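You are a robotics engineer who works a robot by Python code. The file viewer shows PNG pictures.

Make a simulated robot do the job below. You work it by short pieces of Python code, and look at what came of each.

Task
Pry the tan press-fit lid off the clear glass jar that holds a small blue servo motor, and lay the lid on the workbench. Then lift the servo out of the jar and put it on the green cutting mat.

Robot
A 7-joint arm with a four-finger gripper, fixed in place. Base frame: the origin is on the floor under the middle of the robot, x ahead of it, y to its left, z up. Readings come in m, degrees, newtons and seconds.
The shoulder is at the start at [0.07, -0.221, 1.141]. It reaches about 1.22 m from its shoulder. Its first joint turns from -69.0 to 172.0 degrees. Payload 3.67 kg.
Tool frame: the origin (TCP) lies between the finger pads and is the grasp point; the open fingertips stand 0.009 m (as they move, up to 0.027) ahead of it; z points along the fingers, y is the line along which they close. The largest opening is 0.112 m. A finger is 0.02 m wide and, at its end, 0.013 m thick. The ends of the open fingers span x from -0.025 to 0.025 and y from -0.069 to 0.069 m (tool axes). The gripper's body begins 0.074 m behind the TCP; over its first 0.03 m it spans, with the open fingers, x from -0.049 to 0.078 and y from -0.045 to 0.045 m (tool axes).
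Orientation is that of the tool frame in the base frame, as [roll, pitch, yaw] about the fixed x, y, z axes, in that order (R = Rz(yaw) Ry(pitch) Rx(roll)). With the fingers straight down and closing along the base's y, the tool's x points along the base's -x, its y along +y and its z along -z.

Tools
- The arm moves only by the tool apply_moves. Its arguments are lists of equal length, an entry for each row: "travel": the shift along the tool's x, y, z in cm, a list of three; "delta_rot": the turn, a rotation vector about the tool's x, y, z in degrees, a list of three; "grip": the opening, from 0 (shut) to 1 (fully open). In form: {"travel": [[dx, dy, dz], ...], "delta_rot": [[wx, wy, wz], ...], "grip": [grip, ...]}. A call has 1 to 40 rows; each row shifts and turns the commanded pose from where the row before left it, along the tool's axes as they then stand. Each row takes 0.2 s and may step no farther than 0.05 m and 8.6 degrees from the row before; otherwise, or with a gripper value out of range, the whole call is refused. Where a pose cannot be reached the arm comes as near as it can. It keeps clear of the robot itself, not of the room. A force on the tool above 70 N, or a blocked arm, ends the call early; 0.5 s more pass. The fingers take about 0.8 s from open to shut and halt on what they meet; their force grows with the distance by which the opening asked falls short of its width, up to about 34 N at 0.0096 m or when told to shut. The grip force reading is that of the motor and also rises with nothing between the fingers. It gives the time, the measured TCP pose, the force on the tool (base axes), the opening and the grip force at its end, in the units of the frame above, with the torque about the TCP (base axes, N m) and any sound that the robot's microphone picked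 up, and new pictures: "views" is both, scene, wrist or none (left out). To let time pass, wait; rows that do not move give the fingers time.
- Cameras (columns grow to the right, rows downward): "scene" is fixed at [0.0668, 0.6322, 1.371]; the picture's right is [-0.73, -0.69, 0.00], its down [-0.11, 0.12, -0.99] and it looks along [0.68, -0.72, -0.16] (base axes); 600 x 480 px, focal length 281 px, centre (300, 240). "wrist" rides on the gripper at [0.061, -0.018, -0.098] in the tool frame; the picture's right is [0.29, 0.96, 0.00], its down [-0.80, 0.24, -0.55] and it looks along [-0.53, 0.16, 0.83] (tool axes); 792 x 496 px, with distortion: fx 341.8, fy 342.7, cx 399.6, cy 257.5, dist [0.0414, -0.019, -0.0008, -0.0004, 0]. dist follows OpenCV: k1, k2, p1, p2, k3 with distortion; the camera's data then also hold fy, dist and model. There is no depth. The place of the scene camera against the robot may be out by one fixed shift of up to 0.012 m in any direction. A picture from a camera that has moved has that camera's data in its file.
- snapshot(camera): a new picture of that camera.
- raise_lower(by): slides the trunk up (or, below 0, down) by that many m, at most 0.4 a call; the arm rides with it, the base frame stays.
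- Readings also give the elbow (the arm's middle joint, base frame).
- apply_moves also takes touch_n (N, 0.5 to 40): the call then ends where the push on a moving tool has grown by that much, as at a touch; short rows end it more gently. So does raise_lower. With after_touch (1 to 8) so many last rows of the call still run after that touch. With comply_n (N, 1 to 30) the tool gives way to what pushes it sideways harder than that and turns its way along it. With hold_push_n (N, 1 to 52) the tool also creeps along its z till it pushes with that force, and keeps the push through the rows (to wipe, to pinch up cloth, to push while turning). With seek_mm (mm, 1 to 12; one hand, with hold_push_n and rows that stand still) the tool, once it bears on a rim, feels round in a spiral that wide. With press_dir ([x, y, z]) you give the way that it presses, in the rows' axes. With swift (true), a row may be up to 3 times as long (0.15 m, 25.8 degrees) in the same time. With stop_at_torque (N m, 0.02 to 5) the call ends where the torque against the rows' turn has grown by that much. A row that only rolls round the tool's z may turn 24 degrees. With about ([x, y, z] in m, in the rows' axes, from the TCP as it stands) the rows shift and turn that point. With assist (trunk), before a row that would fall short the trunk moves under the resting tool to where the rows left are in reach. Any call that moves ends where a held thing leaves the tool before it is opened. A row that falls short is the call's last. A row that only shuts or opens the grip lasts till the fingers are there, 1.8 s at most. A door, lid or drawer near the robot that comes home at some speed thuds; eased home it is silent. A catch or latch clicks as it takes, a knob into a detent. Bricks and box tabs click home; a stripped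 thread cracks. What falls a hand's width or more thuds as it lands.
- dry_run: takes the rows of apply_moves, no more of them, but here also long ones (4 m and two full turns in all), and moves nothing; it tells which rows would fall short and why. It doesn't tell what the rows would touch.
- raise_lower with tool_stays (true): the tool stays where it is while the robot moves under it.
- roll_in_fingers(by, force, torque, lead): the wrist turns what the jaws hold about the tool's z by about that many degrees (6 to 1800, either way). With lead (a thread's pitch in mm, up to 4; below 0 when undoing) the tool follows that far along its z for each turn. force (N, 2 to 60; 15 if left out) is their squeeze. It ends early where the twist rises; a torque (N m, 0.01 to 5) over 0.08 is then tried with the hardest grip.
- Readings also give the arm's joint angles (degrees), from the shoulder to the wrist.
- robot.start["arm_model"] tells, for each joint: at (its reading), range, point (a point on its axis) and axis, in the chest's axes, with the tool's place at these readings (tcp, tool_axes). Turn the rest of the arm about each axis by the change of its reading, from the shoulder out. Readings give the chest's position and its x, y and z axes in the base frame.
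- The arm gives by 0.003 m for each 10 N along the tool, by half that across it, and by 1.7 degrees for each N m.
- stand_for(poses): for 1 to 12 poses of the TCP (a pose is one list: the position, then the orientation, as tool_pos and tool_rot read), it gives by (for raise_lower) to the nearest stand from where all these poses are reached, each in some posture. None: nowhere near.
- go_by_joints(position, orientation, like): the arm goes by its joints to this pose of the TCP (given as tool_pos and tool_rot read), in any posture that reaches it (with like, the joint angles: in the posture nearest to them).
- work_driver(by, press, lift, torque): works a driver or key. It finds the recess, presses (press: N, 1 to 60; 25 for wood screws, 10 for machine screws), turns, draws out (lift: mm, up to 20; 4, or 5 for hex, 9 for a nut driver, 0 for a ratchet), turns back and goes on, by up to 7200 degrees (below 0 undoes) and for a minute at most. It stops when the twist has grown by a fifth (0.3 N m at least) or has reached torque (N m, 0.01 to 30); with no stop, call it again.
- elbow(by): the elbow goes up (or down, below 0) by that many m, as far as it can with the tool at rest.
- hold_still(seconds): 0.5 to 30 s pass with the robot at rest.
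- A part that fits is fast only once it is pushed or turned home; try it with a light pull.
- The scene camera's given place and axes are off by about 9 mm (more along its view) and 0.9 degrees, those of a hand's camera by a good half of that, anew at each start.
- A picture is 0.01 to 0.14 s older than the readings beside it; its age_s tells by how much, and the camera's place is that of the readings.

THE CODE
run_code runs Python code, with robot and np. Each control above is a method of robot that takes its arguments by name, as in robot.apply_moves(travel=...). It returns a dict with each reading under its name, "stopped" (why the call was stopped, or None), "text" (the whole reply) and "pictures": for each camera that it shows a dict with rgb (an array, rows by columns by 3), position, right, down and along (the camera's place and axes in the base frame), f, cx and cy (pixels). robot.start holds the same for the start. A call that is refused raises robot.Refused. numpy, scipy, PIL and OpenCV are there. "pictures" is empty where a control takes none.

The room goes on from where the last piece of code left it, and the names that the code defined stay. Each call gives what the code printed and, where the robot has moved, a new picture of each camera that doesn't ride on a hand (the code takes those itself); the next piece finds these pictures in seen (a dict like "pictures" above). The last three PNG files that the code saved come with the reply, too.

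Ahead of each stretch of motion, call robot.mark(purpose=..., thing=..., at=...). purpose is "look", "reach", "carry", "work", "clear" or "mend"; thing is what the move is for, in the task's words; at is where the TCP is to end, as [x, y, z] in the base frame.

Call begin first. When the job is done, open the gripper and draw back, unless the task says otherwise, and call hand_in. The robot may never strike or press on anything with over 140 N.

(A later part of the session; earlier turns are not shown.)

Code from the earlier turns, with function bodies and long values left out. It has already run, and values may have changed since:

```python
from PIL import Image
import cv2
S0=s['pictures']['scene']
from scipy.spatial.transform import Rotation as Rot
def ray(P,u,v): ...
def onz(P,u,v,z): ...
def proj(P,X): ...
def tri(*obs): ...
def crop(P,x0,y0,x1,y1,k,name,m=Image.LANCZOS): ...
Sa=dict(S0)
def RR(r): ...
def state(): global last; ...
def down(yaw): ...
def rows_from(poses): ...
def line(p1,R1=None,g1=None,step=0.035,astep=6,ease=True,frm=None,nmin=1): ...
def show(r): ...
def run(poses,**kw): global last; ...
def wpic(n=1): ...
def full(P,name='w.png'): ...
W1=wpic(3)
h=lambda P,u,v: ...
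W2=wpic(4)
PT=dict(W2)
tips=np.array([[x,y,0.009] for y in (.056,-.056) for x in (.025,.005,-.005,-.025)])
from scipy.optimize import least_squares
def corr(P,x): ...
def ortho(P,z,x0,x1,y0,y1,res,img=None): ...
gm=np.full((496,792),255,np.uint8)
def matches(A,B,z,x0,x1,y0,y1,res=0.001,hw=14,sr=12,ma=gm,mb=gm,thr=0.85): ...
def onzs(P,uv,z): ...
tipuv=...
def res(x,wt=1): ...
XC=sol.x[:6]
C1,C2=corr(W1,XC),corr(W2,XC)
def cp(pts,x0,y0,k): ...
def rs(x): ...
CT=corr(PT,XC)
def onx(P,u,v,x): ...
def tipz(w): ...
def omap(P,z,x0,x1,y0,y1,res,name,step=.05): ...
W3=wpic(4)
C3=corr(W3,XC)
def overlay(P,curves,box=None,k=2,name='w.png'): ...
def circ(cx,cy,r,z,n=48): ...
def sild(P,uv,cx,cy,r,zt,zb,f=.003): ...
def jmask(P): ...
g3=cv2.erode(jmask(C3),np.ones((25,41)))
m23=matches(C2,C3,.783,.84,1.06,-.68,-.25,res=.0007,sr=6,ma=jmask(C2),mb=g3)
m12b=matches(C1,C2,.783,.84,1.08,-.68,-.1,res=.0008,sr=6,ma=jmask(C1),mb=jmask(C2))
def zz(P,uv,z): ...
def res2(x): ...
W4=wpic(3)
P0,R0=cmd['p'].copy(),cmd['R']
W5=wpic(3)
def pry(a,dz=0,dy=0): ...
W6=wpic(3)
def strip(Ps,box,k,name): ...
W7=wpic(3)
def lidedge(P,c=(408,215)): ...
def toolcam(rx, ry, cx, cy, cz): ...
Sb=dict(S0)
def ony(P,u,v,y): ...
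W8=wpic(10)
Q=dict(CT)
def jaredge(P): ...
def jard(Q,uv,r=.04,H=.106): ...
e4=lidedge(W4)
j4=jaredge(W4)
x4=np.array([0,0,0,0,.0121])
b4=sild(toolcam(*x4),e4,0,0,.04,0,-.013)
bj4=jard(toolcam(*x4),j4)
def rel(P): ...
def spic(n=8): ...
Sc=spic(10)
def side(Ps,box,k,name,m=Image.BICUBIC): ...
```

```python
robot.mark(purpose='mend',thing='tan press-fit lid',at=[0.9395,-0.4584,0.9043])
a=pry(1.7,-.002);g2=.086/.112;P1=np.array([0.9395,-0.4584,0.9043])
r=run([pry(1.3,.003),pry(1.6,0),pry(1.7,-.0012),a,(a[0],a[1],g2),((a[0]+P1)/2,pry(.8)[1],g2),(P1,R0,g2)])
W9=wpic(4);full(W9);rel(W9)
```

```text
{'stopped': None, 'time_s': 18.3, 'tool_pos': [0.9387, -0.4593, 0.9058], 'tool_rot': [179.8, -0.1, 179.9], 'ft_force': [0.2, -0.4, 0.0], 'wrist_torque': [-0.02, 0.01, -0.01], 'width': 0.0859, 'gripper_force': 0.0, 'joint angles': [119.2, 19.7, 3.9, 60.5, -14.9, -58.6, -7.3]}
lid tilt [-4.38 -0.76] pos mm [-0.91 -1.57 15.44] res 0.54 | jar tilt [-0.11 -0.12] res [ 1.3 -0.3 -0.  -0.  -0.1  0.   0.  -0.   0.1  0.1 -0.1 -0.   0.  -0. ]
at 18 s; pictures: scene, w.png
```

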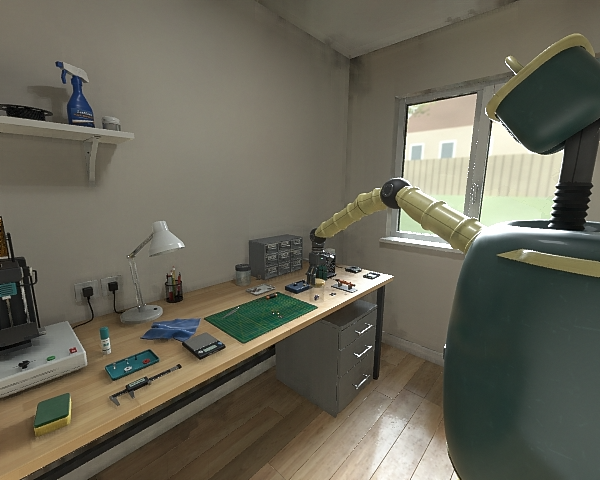

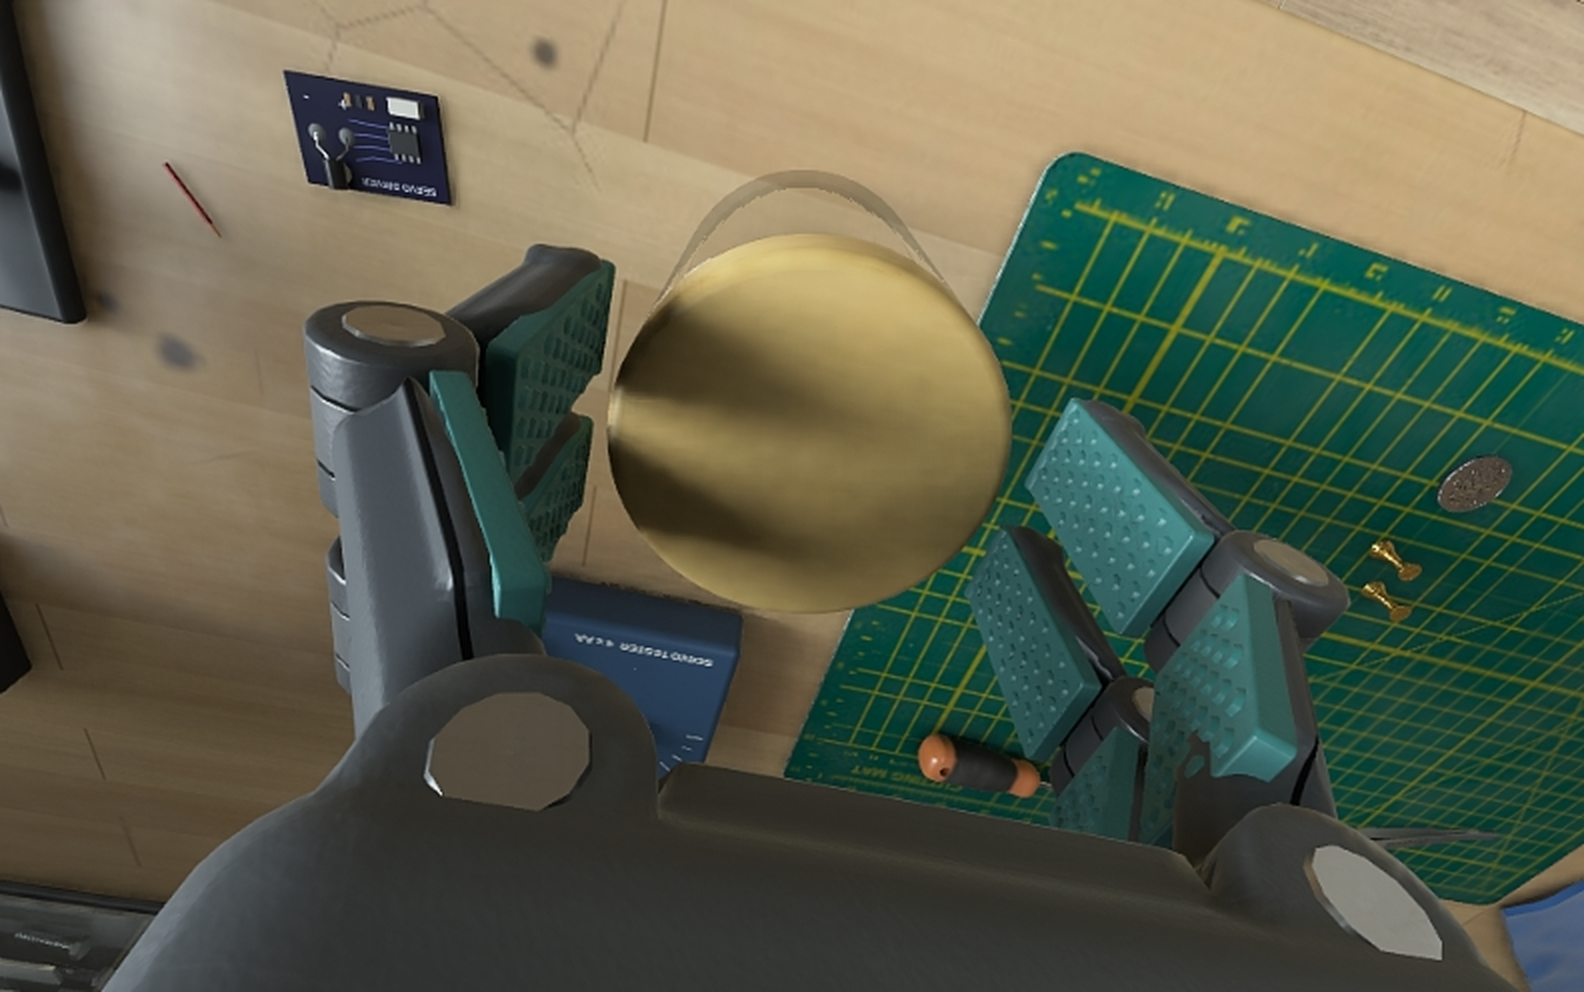

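```python
def lidedge(P,c=(408,215),ax=(104,97.5)):
    lab=cv2.GaussianBlur(cv2.cvtColor(P['rgb'],cv2.COLOR_RGB2LAB).astype(np.float32),(0,0),.7);out=[]
    for a in np.radians(np.arange(0,360,6)):
        r0=1/np.sqrt((np.cos(a)/ax[0])**2+(np.sin(a)/ax[1])**2);rr=np.arange(r0-5,r0+5,.1)
        u=(c[0]+rr*np.cos(a)).astype(np.float32)[None];v=(c[1]+rr*np.sin(a)).astype(np.float32)[None]
        s=cv2.remap(lab,u,v,cv2.INTER_CUBIC)[0]*[1,2,2]
        g=np.linalg.norm(s[10:]-s[:-10],axis=1);i=g.argmax()+5;out.append((u[0,i],v[0,i]))
    return np.array(out)
def lidpos(P,**k):
    e=lidedge(P,**k)
    s=least_squares(lambda x:sild(toolcam(0,0,*x[:3]),e,0,0,.040,0,-x[3])*1000,[0,0,.012,.013],x_scale=.01,loss='soft_l1',f_scale=.15);print(s.x,np.median(abs(s.fun)))
lidpos(W9,c=(405,211.5),ax=(101,95));print(W9['position'],W4['position'])
crop(W9,290,75,530,200,6,'c.png')
```

```text
[-0.0013 -0.0008  0.0168  0.0139] 0.1256488147328809
[ 0.8793 -0.477   1.004 ] [ 0.8792 -0.4763  1.    ]
at 18 s; pictures: c.png
```

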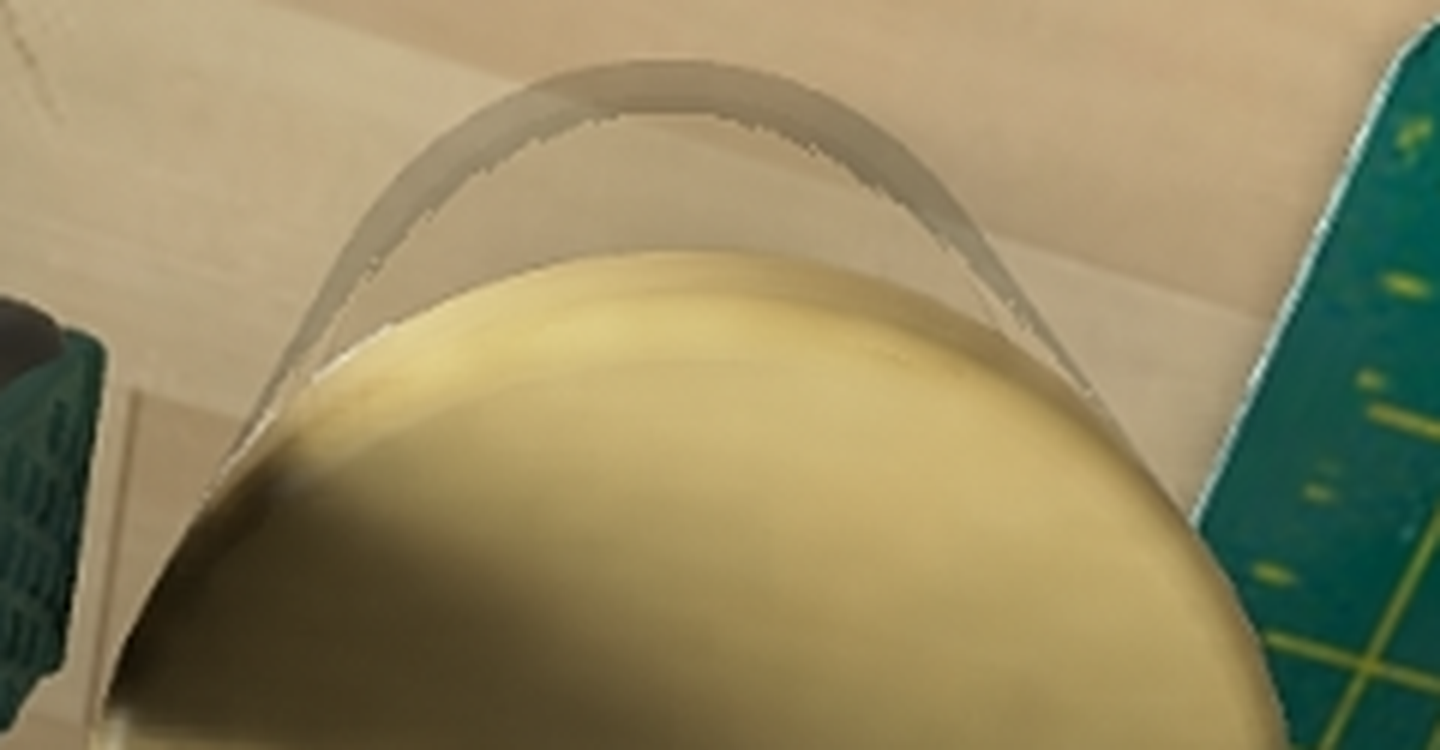

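```python
P0=P1+[.001,-.0006,0];G=.073/.112
robot.mark(purpose='work',thing='tan press-fit lid',at=pry(1.5,.007)[0].tolist())
r=run([(P0,R0,.082/.112),(P0,R0,G),(P0,R0,G)])
W10=wpic(3);lidpos(W10,c=(406,211),ax=(101,95))
if r['width']>.075:
    r=run([pry(.5,.001),pry(1,.003),pry(1.5,.005),pry(1.5,.007),pry(1.5,.007),pry(1.5,.007),pry(1.5,.007)]);print(r['text'])
W11=wpic(3);full(W11);strip([W9,W10,W11],(310,75,510,165),4,'c.png')
```

```text
{'stopped': None, 'time_s': 19.2, 'tool_pos': [0.9404, -0.4583, 0.9045], 'tool_rot': [180.0, 0.0, 179.7], 'ft_force': [-0.5, 0.9, -0.1], 'wrist_torque': [0.05, 0.01, 0.0], 'width': 0.0786, 'gripper_force': 14.9, 'joint angles': [119.1, 19.6, 3.8, 60.4, -15.0, -58.4, -7.3]}
[-0.0007 -0.0002  0.0161  0.0126] 0.14060510515183713
{'stopped': None, 'time_s': 20.7, 'tool_pos': [0.9403, -0.4603, 0.9123], 'tool_rot': [178.6, 0.0, 179.8], 'ft_force': [-0.5, 0.3, -3.1], 'wrist_torque': [-0.03, 0.02, -0.01], 'width': 0.0786, 'gripper_force': 14.8, 'joint angles': [119.4, 20.3, 4.4, 59.9, -14.4, -59.6, -8.0]}
time_s: 20.7
tool_pos: [0.9403, -0.4603, 0.9123]
tool_rot: [178.6, 0.0, 179.8]
ft_force: [-0.5, 0.3, -3.1]
mean force: [-0.44, 0.04, -3.0]
wrist_torque: [-0.03, 0.02, -0.01]
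width: 0.0786
gripper_force: 14.8
joint angles: [119.4, 20.3, 4.4, 59.9, -14.4, -59.6, -8.0]
elbow: [0.5147, -0.4001, 1.3481]
joints allow a turn about the tool's z of: [210.0, -180.0]
trunk travel left (down, up): [-0.589, 0.251]
chest position: [0.0002, -0.0009, 1.1408]
chest axes: [[1.0, 0.0, -0.0007], [0.0, 1.0, 0.0008], [0.0007, -0.0008, 1.0]]
at 21 s; pictures: scene, w.png, c.png
```

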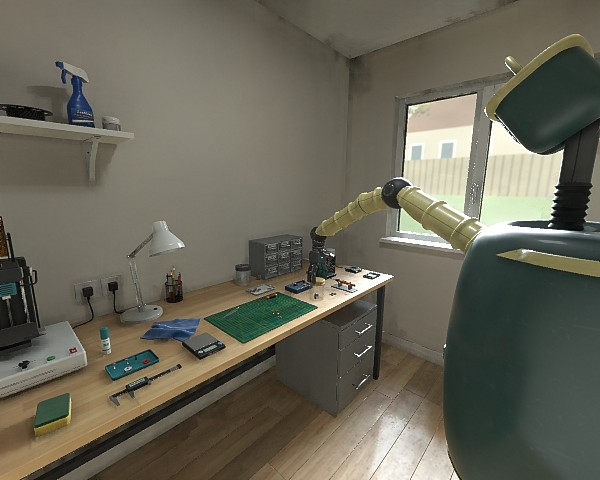

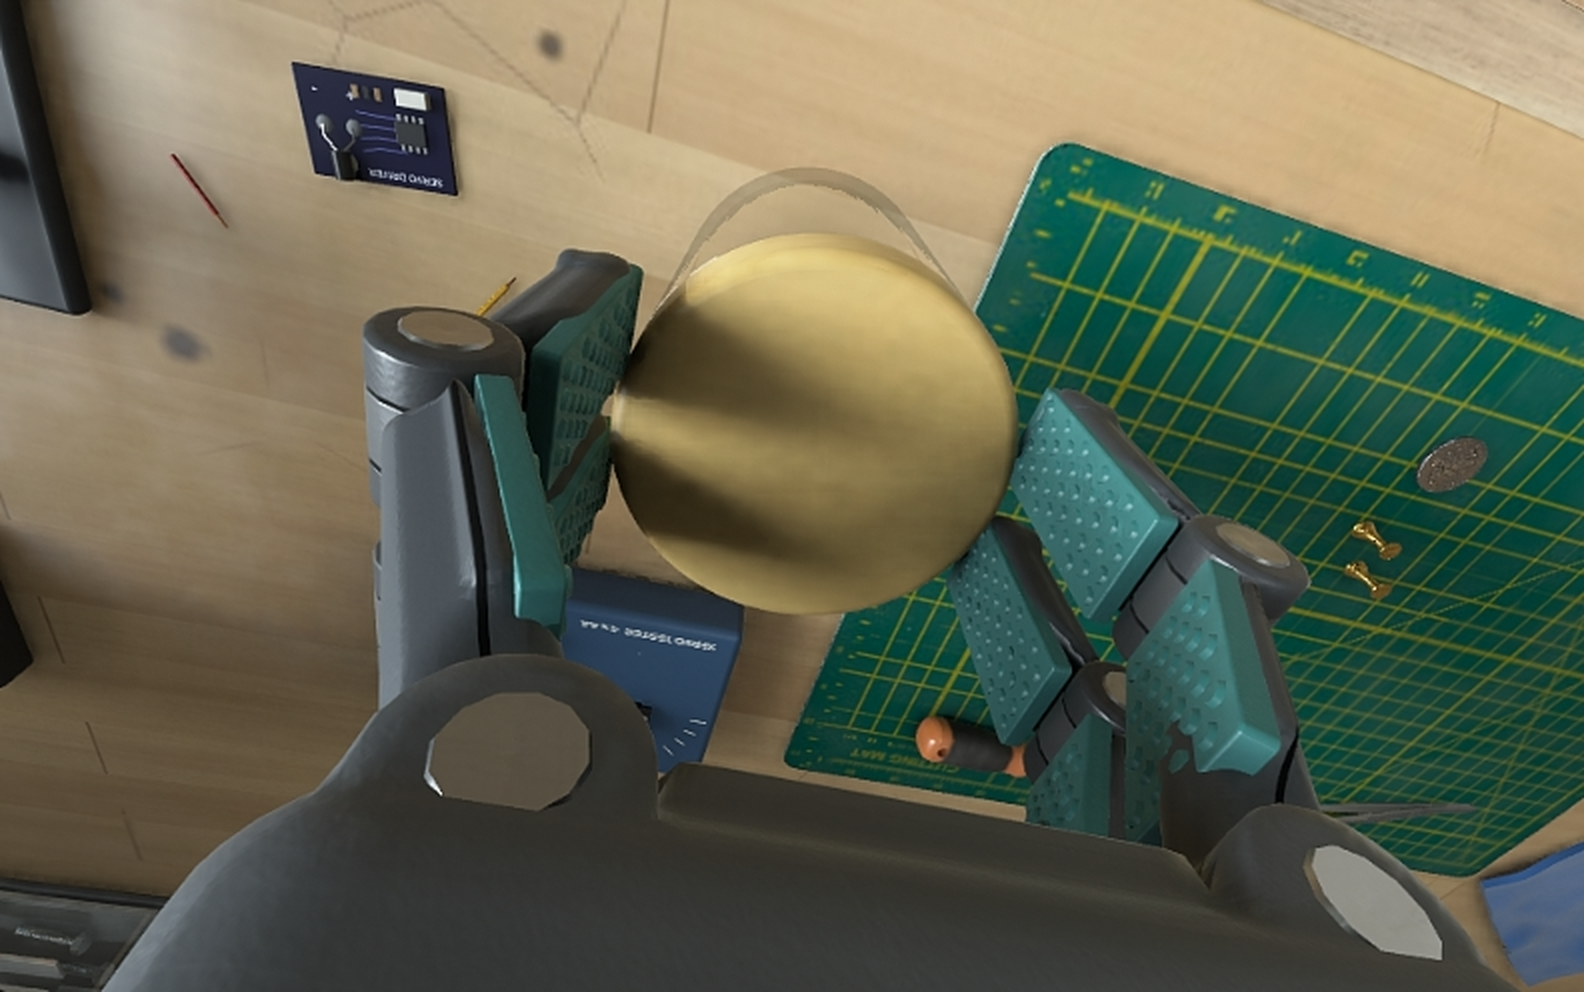

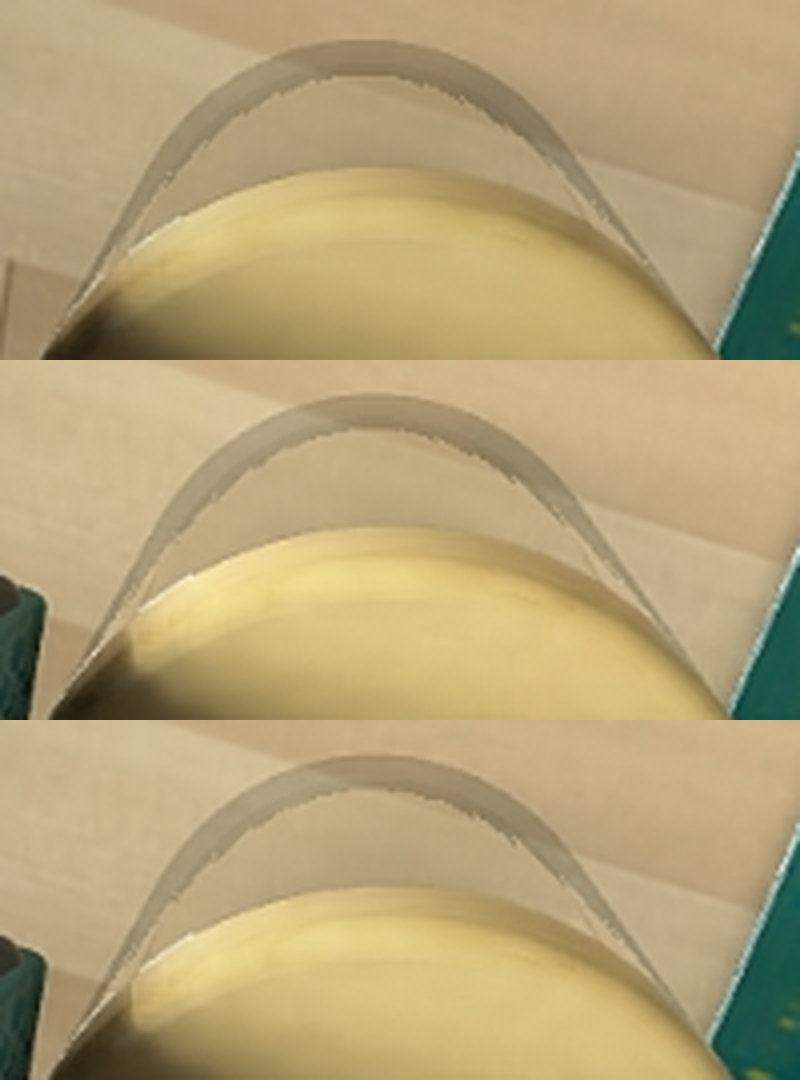

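```python
G=.067/.112
ps=[pry(1,.004),pry(.3,.001)]
piv=np.array([0.9405,-0.419,0.881])
ps+=[pry(0,-.0015),pry(-1,-.003),pry(-2,-.0033),pry(-3,-.0033),pry(-4,-.0033,-.0005)]
robot.mark(purpose='work',thing='tan press-fit lid',at=ps[-1][0].tolist())
r=run(ps);print(r['text'])
W12=wpic(3);full(W12);strip([W10,W11,W12],(310,75,510,165),4,'c.png');lidpos(W12,c=(406,211),ax=(101,95))
```

```text
{'stopped': None, 'time_s': 22.5, 'tool_pos': [0.9397, -0.4595, 0.9055], 'tool_rot': [-177.0, 0.1, 179.8], 'ft_force': [0.2, 1.7, 1.4], 'wrist_torque': [0.4, 0.02, 0.0], 'width': 0.0786, 'gripper_force': 32.5, 'joint angles': [119.5, 18.5, 3.4, 61.3, -17.8, -57.7, -4.9]}
time_s: 22.5
tool_pos: [0.9397, -0.4595, 0.9055]
tool_rot: [-177.0, 0.1, 179.8]
ft_force: [0.2, 1.7, 1.4]
wrist_torque: [0.4, 0.02, 0.0]
width: 0.0786
gripper_force: 32.5
joint angles: [119.5, 18.5, 3.4, 61.3, -17.8, -57.7, -4.9]
elbow: [0.5213, -0.3853, 1.3533]
joints allow a turn about the tool's z of: [210.0, -180.0]
trunk travel left (down, up): [-0.589, 0.251]
chest position: [0.0008, 0.0011, 1.1396]
chest axes: [[1.0, 0.0001, -0.0002], [-0.0001, 1.0, 0.0002], [0.0002, -0.0002, 1.0]]
[-0.0007 -0.0001  0.016   0.013 ] 0.12591166335194914
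at 23 s; pictures: scene, w.png, c.png
```

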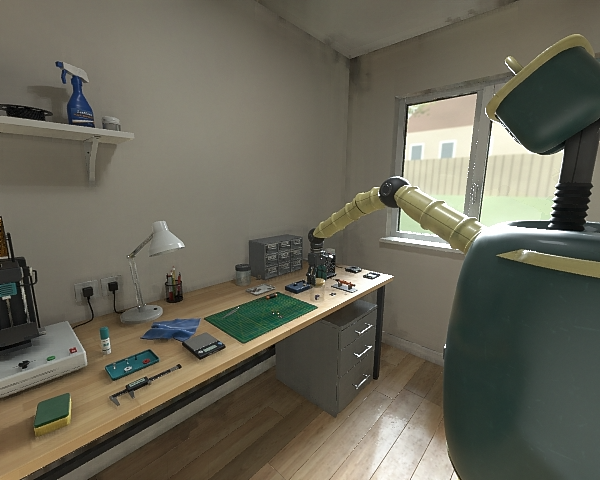

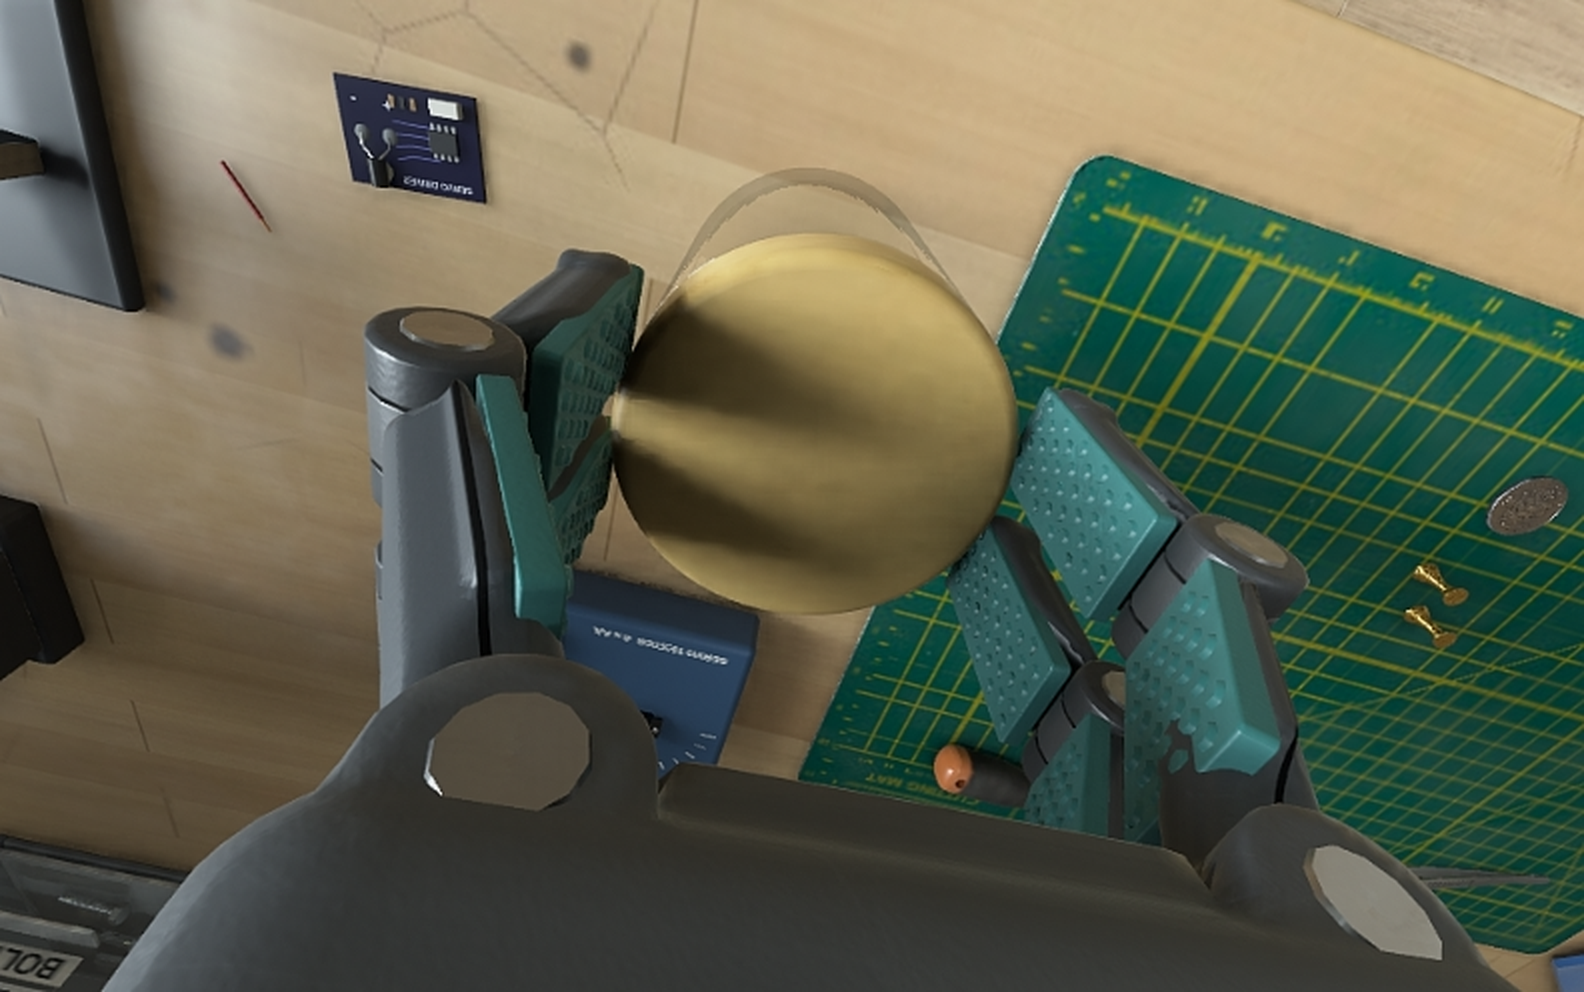

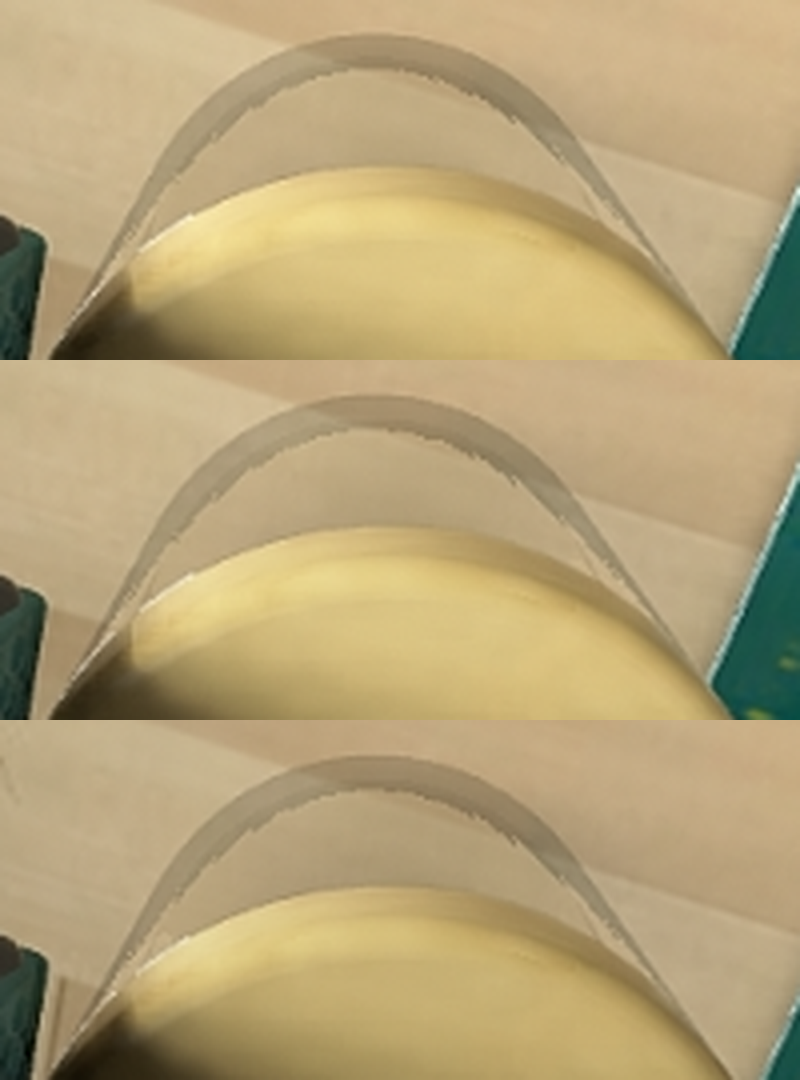

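```python
ps=[pry(-4,-.0055,-.0007),pry(-4.2,-.0075,-.001),pry(-4.5,-.0085,-.0025),pry(-4.8,-.009,-.004),pry(-5,-.009,-.0055)];ps+=[ps[-1]]*2
robot.mark(purpose='work',thing='tan press-fit lid',at=ps[-1][0].tolist())
r=run(ps);print(r['text'])
W13=wpic(3);full(W13);strip([W10,W12,W13],(310,75,510,165),4,'c.png');lidpos(W13,c=(406,211),ax=(101,95))
```

```text
{'stopped': None, 'time_s': 24.2, 'tool_pos': [0.9406, -0.4614, 0.9047], 'tool_rot': [-176.4, 0.2, 180.0], 'ft_force': [1.0, 3.9, 7.2], 'wrist_torque': [0.66, -0.05, -0.01], 'width': 0.0786, 'gripper_force': 32.5, 'joint angles': [119.3, 18.4, 3.0, 61.0, -18.0, -57.5, -5.0]}
time_s: 24.2
tool_pos: [0.9406, -0.4614, 0.9047]
tool_rot: [-176.4, 0.2, 180.0]
ft_force: [1.0, 3.9, 7.2]
mean force: [-0.49, 3.93, 8.78]
wrist_torque: [0.66, -0.05, -0.01]
width: 0.0786
gripper_force: 32.5
joint angles: [119.3, 18.4, 3.0, 61.0, -18.0, -57.5, -5.0]
elbow: [0.5194, -0.3843, 1.3481]
joints allow a turn about the tool's z of: [210.0, -180.0]
trunk travel left (down, up): [-0.589, 0.251]
chest position: [0.0003, 0.0014, 1.1397]
chest axes: [[1.0, 0.0, 0.0003], [0.0, 1.0, -0.0001], [-0.0003, 0.0001, 1.0]]
[-0.0005  0.0003  0.0153  0.0135] 0.14238703659760765
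at 24 s; pictures: scene, w.png, c.png
```

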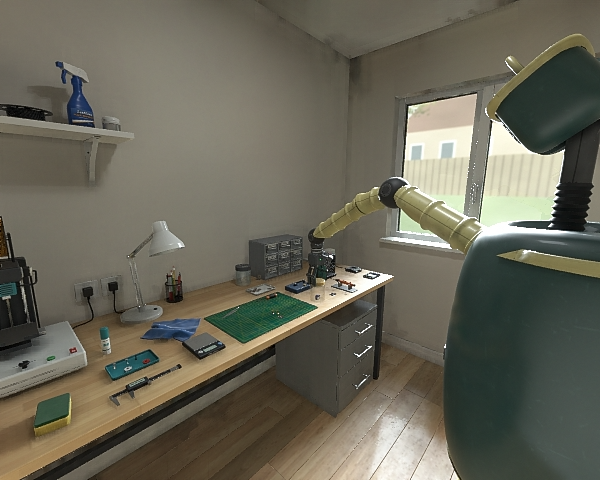

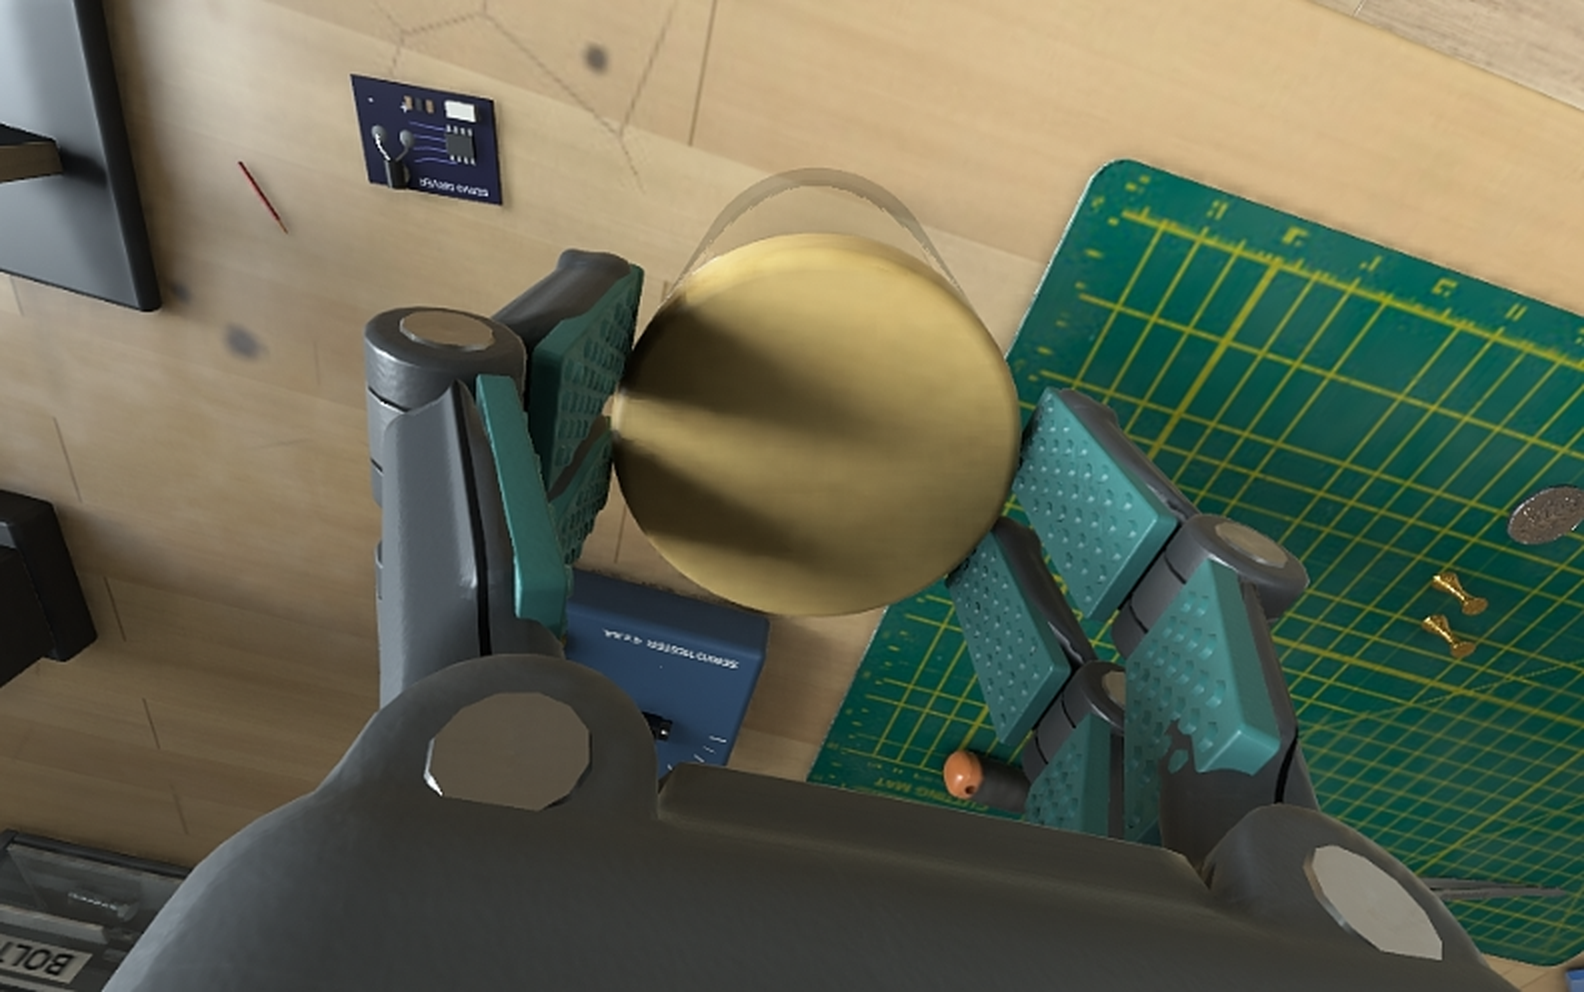

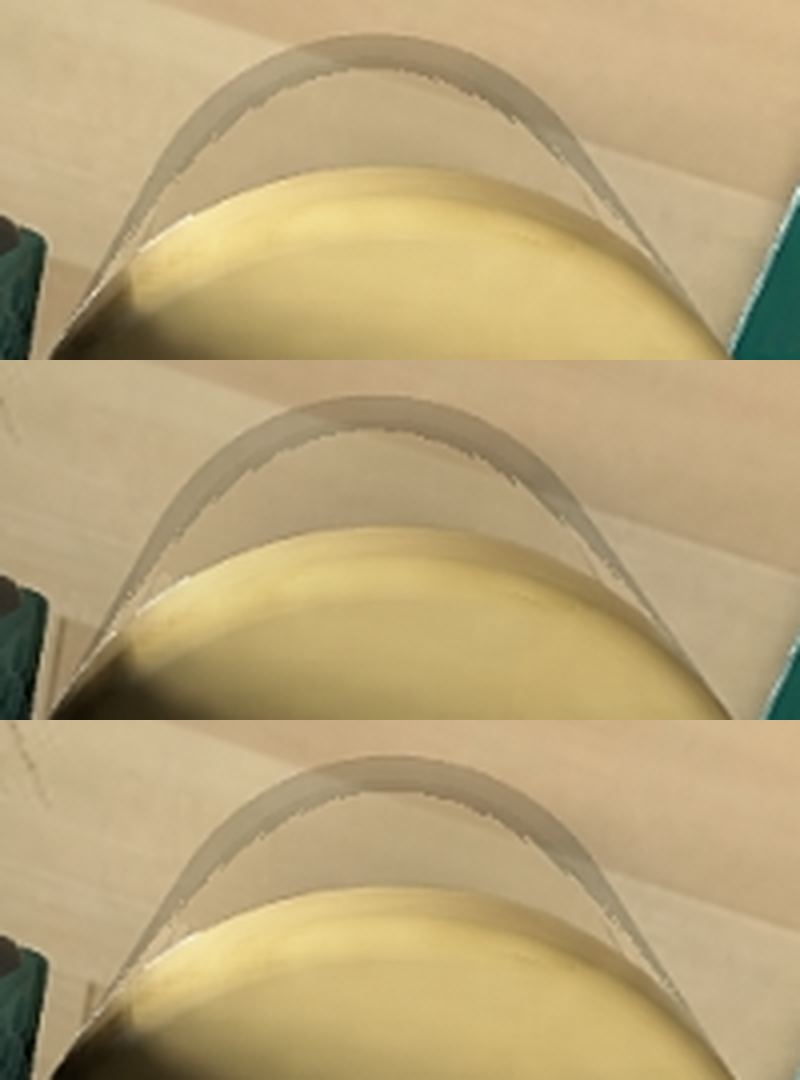

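```python
a=pry(-1.4,-.0012,-.004)
robot.mark(purpose='look',thing='seam between the lid and the glass jar',at=[0.875,-0.462,0.885])
ps=[pry(-3.8,-.005,-.005),pry(-2.4,-.002,-.0045),a,(a[0],a[1],.095/.112)]
RV=Rot.from_rotvec([0,-40,0],degrees=True)*R0;print(RV.as_matrix())
ps+=line([0.875,-0.462,0.885],RV,1.0,frm=(a[0],a[1],1.0))
d=robot.dry_run(**rows_from(ps))['text'];print(d)
if 'every row' in d:
    r=run(ps)
    W14=wpic(8);full(W14);crop(W14,270,90,530,340,5,'c.png')
```

```text
[[-0.766   0.      0.6428]
 [ 0.      1.      0.    ]
 [-0.6428  0.     -0.766 ]]
every row is in reach
{'stopped': None, 'time_s': 27.5, 'tool_pos': [0.8754, -0.4611, 0.8854], 'tool_rot': [180.0, 39.8, 179.7], 'ft_force': [0.3, 0.3, 1.0], 'wrist_torque': [0.05, -0.01, 0.01], 'width': 0.1118, 'gripper_force': 0.1, 'joint angles': [133.3, 25.2, -3.9, 98.5, -22.0, 5.8, -3.3]}
at 27 s; pictures: scene, w.png, c.png
```

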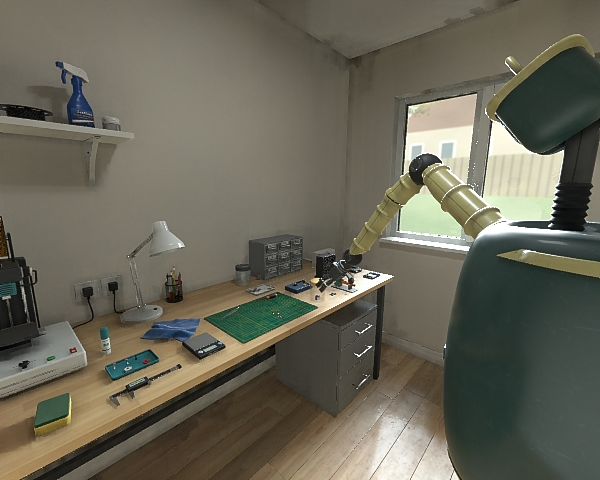

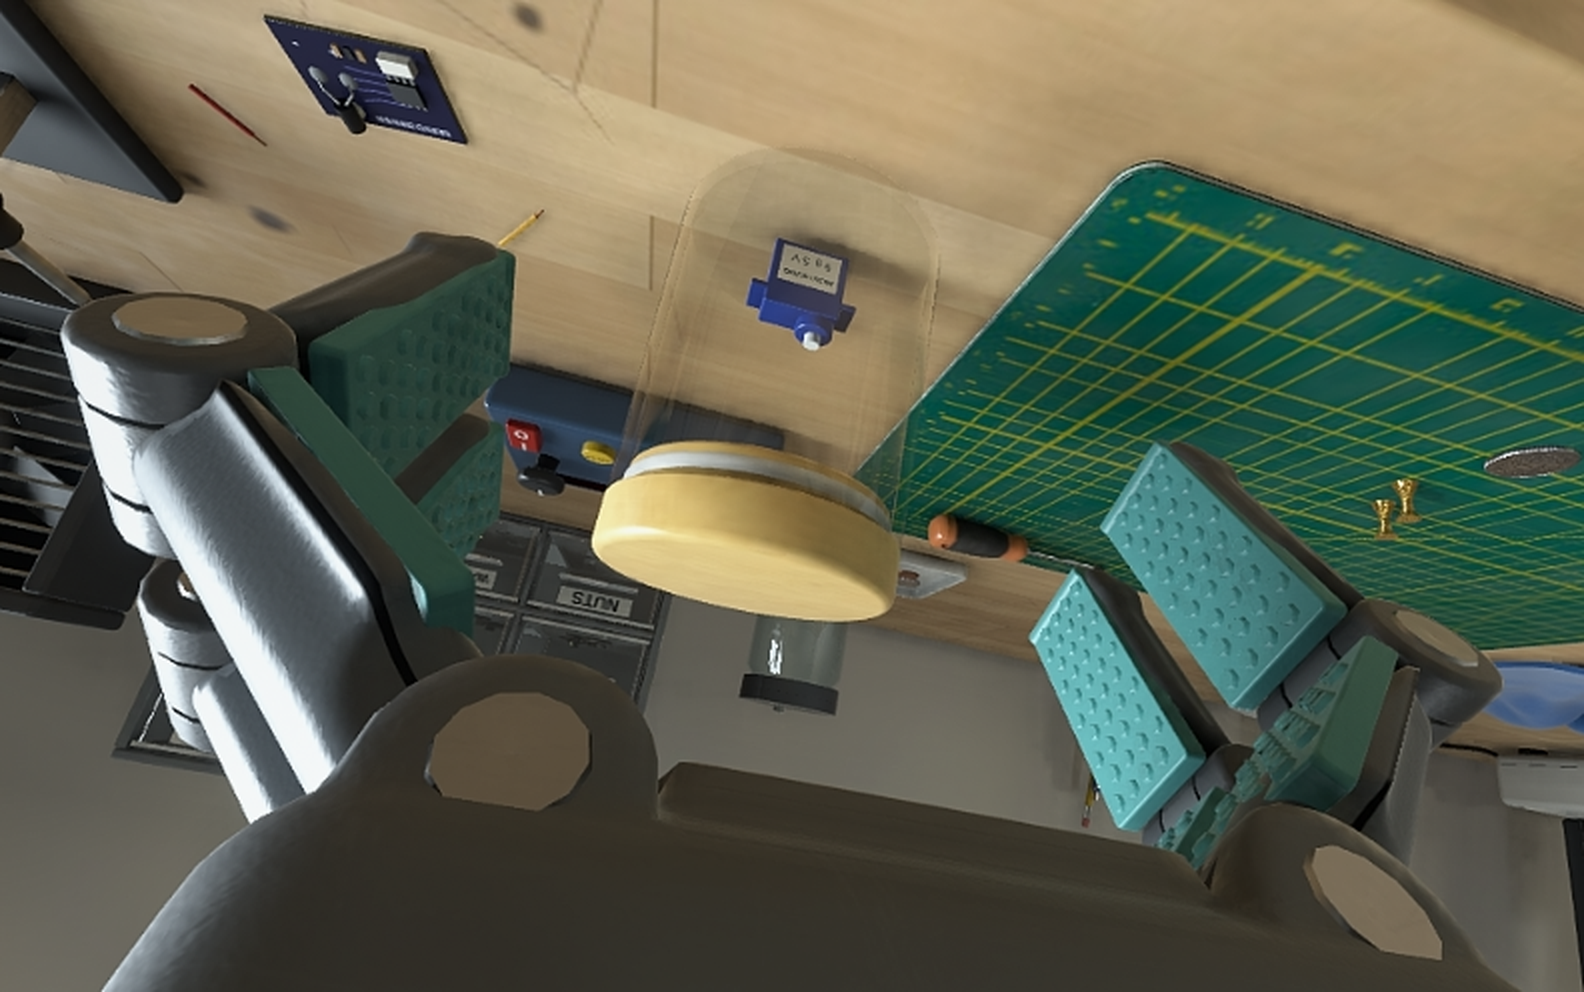

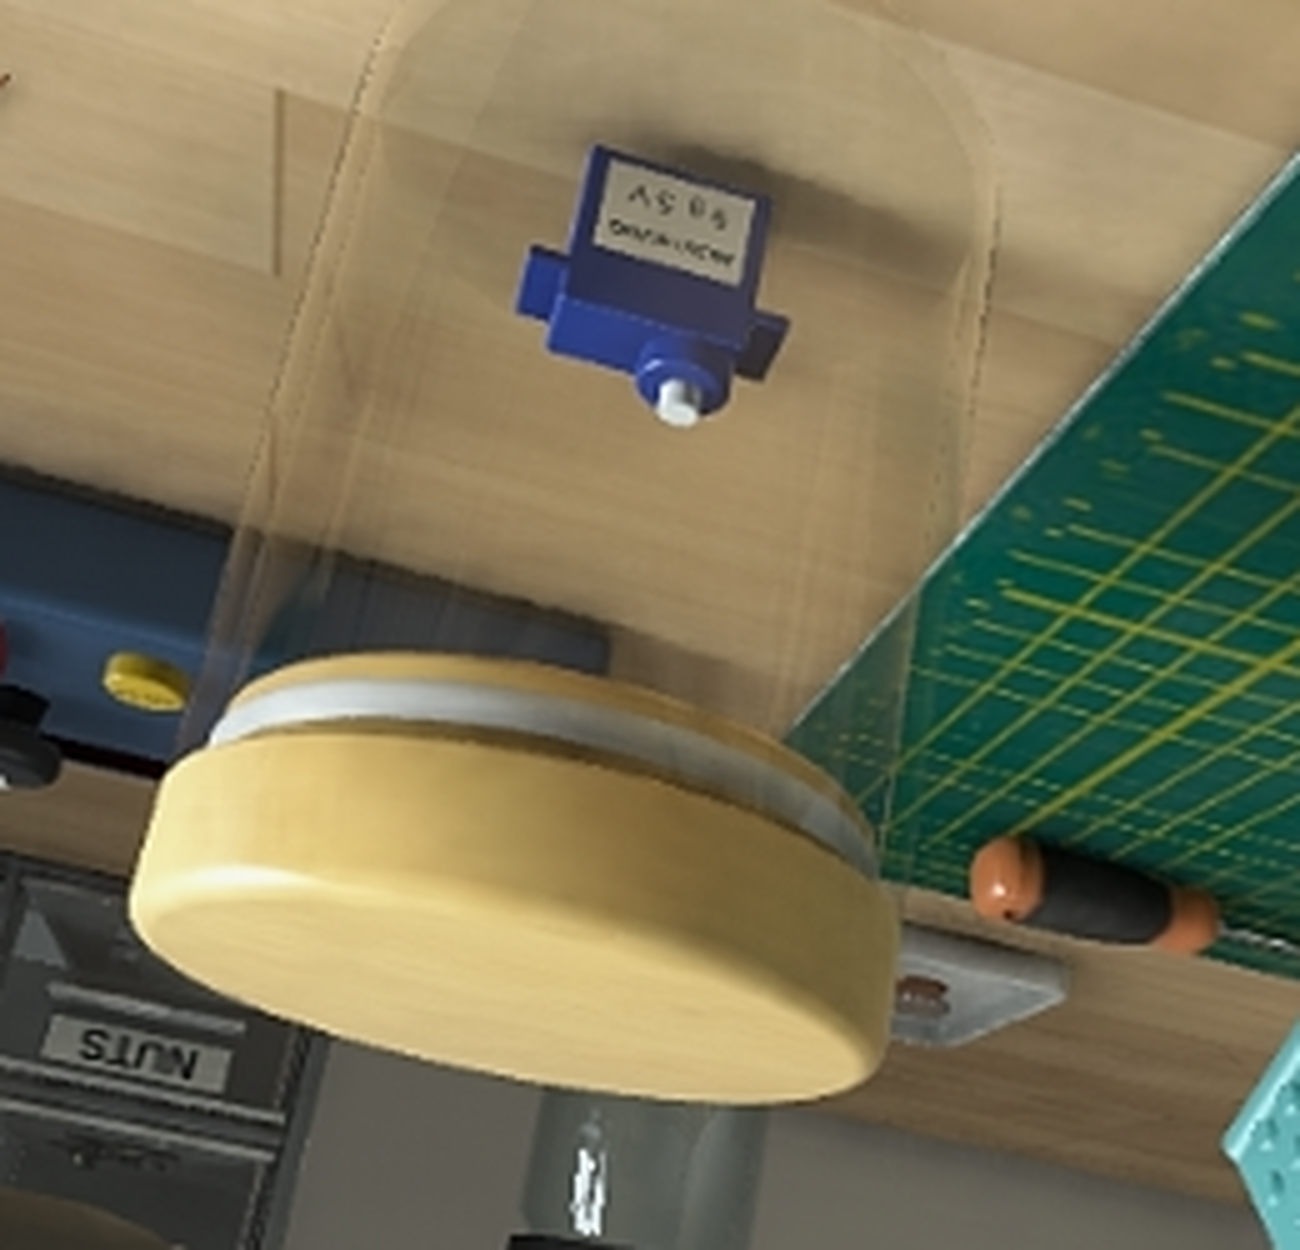

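```python
C14=corr(W14,XC)
def jmask(P,c=(.94,-.461)):
    m=gm.copy();uv=proj(P,np.vstack([circ(*c,.046,.892),circ(*c,.046,.78)]))
    cv2.fillConvexPoly(m,cv2.convexHull(uv.astype(np.int32)),0);return m
m3e=matches(C3,C14,.782,.85,1.05,-.68,-.22,res=.0007,sr=9,ma=g3,mb=jmask(C14),thr=.8)
m2e=matches(C2,C14,.782,.85,1.05,-.68,-.18,res=.0007,sr=9,ma=jmask(C2),mb=jmask(C14),thr=.8)
print(len(m3e),len(m2e))
Ws=[W1,W2,W3,W14];Cs=[C1,C2,C3,C14];prs=[(0,1,m12b),(1,2,m23),(2,3,m3e),(1,3,m2e)]
def res3(x):
    Q=[corr(corr(W,x[:6]),x[10+6*i:16+6*i]) for i,W in enumerate(Ws)];out=[]
    for i,j,m in prs:
        onmat=zz(Cs[i],m[:,:2],0)/.002
        out.append((proj(Q[j],onzs(Q[i],m[:,:2],x[6]+onmat*x[9]))-m[:,2:]).ravel()/.5)
    t=tips.copy();t[:,2]+=x[7];t[:,1]+=np.sign(t[:,1])*x[8]
    return np.r_[np.concatenate(out),(x[10:].reshape(4,6)/([.002]*3+[.0007]*3)).ravel(),(proj(corr(PT,x),t)-tipuv).ravel()/2.5,x[:3]/.012,x[3:6]/.004,x[7]/.001,x[8]/.0007,(x[9]-.0025)/.001]
s3=least_squares(res3,np.r_[XC,.781,0,0,.002,np.zeros(24)],loss='soft_l1',x_scale=.01)
print(np.degrees(s3.x[:3]),s3.x[3:10],np.median(abs(s3.fun)));print(s3.x[10:].reshape(4,6))
XC2=s3.x[:6];ZB=s3.x[6];E14=corr(corr(W14,XC2),s3.x[28:34])
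sil=cp([(130,905),(150,945),(230,1000),(350,1048),(500,1085),(700,1106),(820,1093),(875,1060),(897,980),(900,925),(160,790),(143,850),(230,742),(360,728),(520,745),(700,795),(830,855)],270,90,5)
sl=least_squares(lambda x:sild(E14,sil,x[0],x[1],.040,x[2],x[3])*1000,[.94,-.46,.888,.874],x_scale=.01);print(sl.x,sl.fun.round(1));JC=sl.x[:2]
for u,v in cp([(180,735),(230,548),(320,215),(912,870),(958,520),(997,235),(205,735),(255,548),(345,205),(880,860),(935,500),(975,235)],270,90,5):
    o,d=ray(E14,u,v);t=np.dot(JC-o[:2],d[:2])/np.dot(d[:2],d[:2]);X=o+t*d;print(round(np.linalg.norm(X[:2]-JC),4),round(X[2],4))
for u,v in cp([(594,145),(772,197),(563,293),(745,343),(532,246),(790,318)],270,90,5): print(onx(E14,u,v,JC[0]-.006))
for u,v in cp([(549,347),(680,413)],270,90,5): print(onx(E14,u,v,JC[0]+.006),onx(E14,u,v,JC[0]))
overlay(E14,[circ(*JC,.04,sl.x[3],90),circ(*JC,.04,ZB,90),circ(*JC,.037,ZB+.005,90),circ(*JC,.0355,sl.x[3]-.009,90)],(280,60,500,320),5,'c.png')
```

```text
33 97
[0.6517 0.2266 0.4718] [-0.002   0.0003 -0.0035  0.7802 -0.0004  0.0001  0.0013] 0.12990720540170309
[[-0.0001  0.0015  0.      0.0002 -0.0001  0.0003]
 [-0.0002 -0.0013  0.0005 -0.0003  0.0003  0.0011]
 [ 0.0004 -0.0008  0.0003  0.0003  0.0002 -0.0007]
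 [-0.0001  0.0008 -0.0004 -0.0003 -0.0001 -0.0006]]
[ 0.9432 -0.4641  0.8889  0.8721] [ 0.2 -1.1 -1.8  0.8  1.9 -1.3 -2.   0.1  1.2  0.7  0.5  0.6 -0.5  0.2
  0.5 -0.2 -0.3]
0.0401 0.8672
0.0404 0.8451
0.0408 0.8016
0.0411 0.8652
0.0409 0.8221
0.0408 0.7825
0.0377 0.8663
0.0379 0.844
0.0384 0.7987
0.0376 0.8643
0.0379 0.8195
0.0381 0.7823
[ 0.9372 -0.4756  0.7816]
[ 0.9372 -0.4527  0.7811]
[ 0.9372 -0.4753  0.8029]
[ 0.9372 -0.4527  0.8024]
[ 0.9372 -0.4801  0.7979]
[ 0.9372 -0.4478  0.7972]
[ 0.9492 -0.475   0.8027] [ 0.9432 -0.4753  0.8066]
[ 0.9492 -0.4572  0.8066] [ 0.9432 -0.458   0.8103]
at 27 s; pictures: c.png
```

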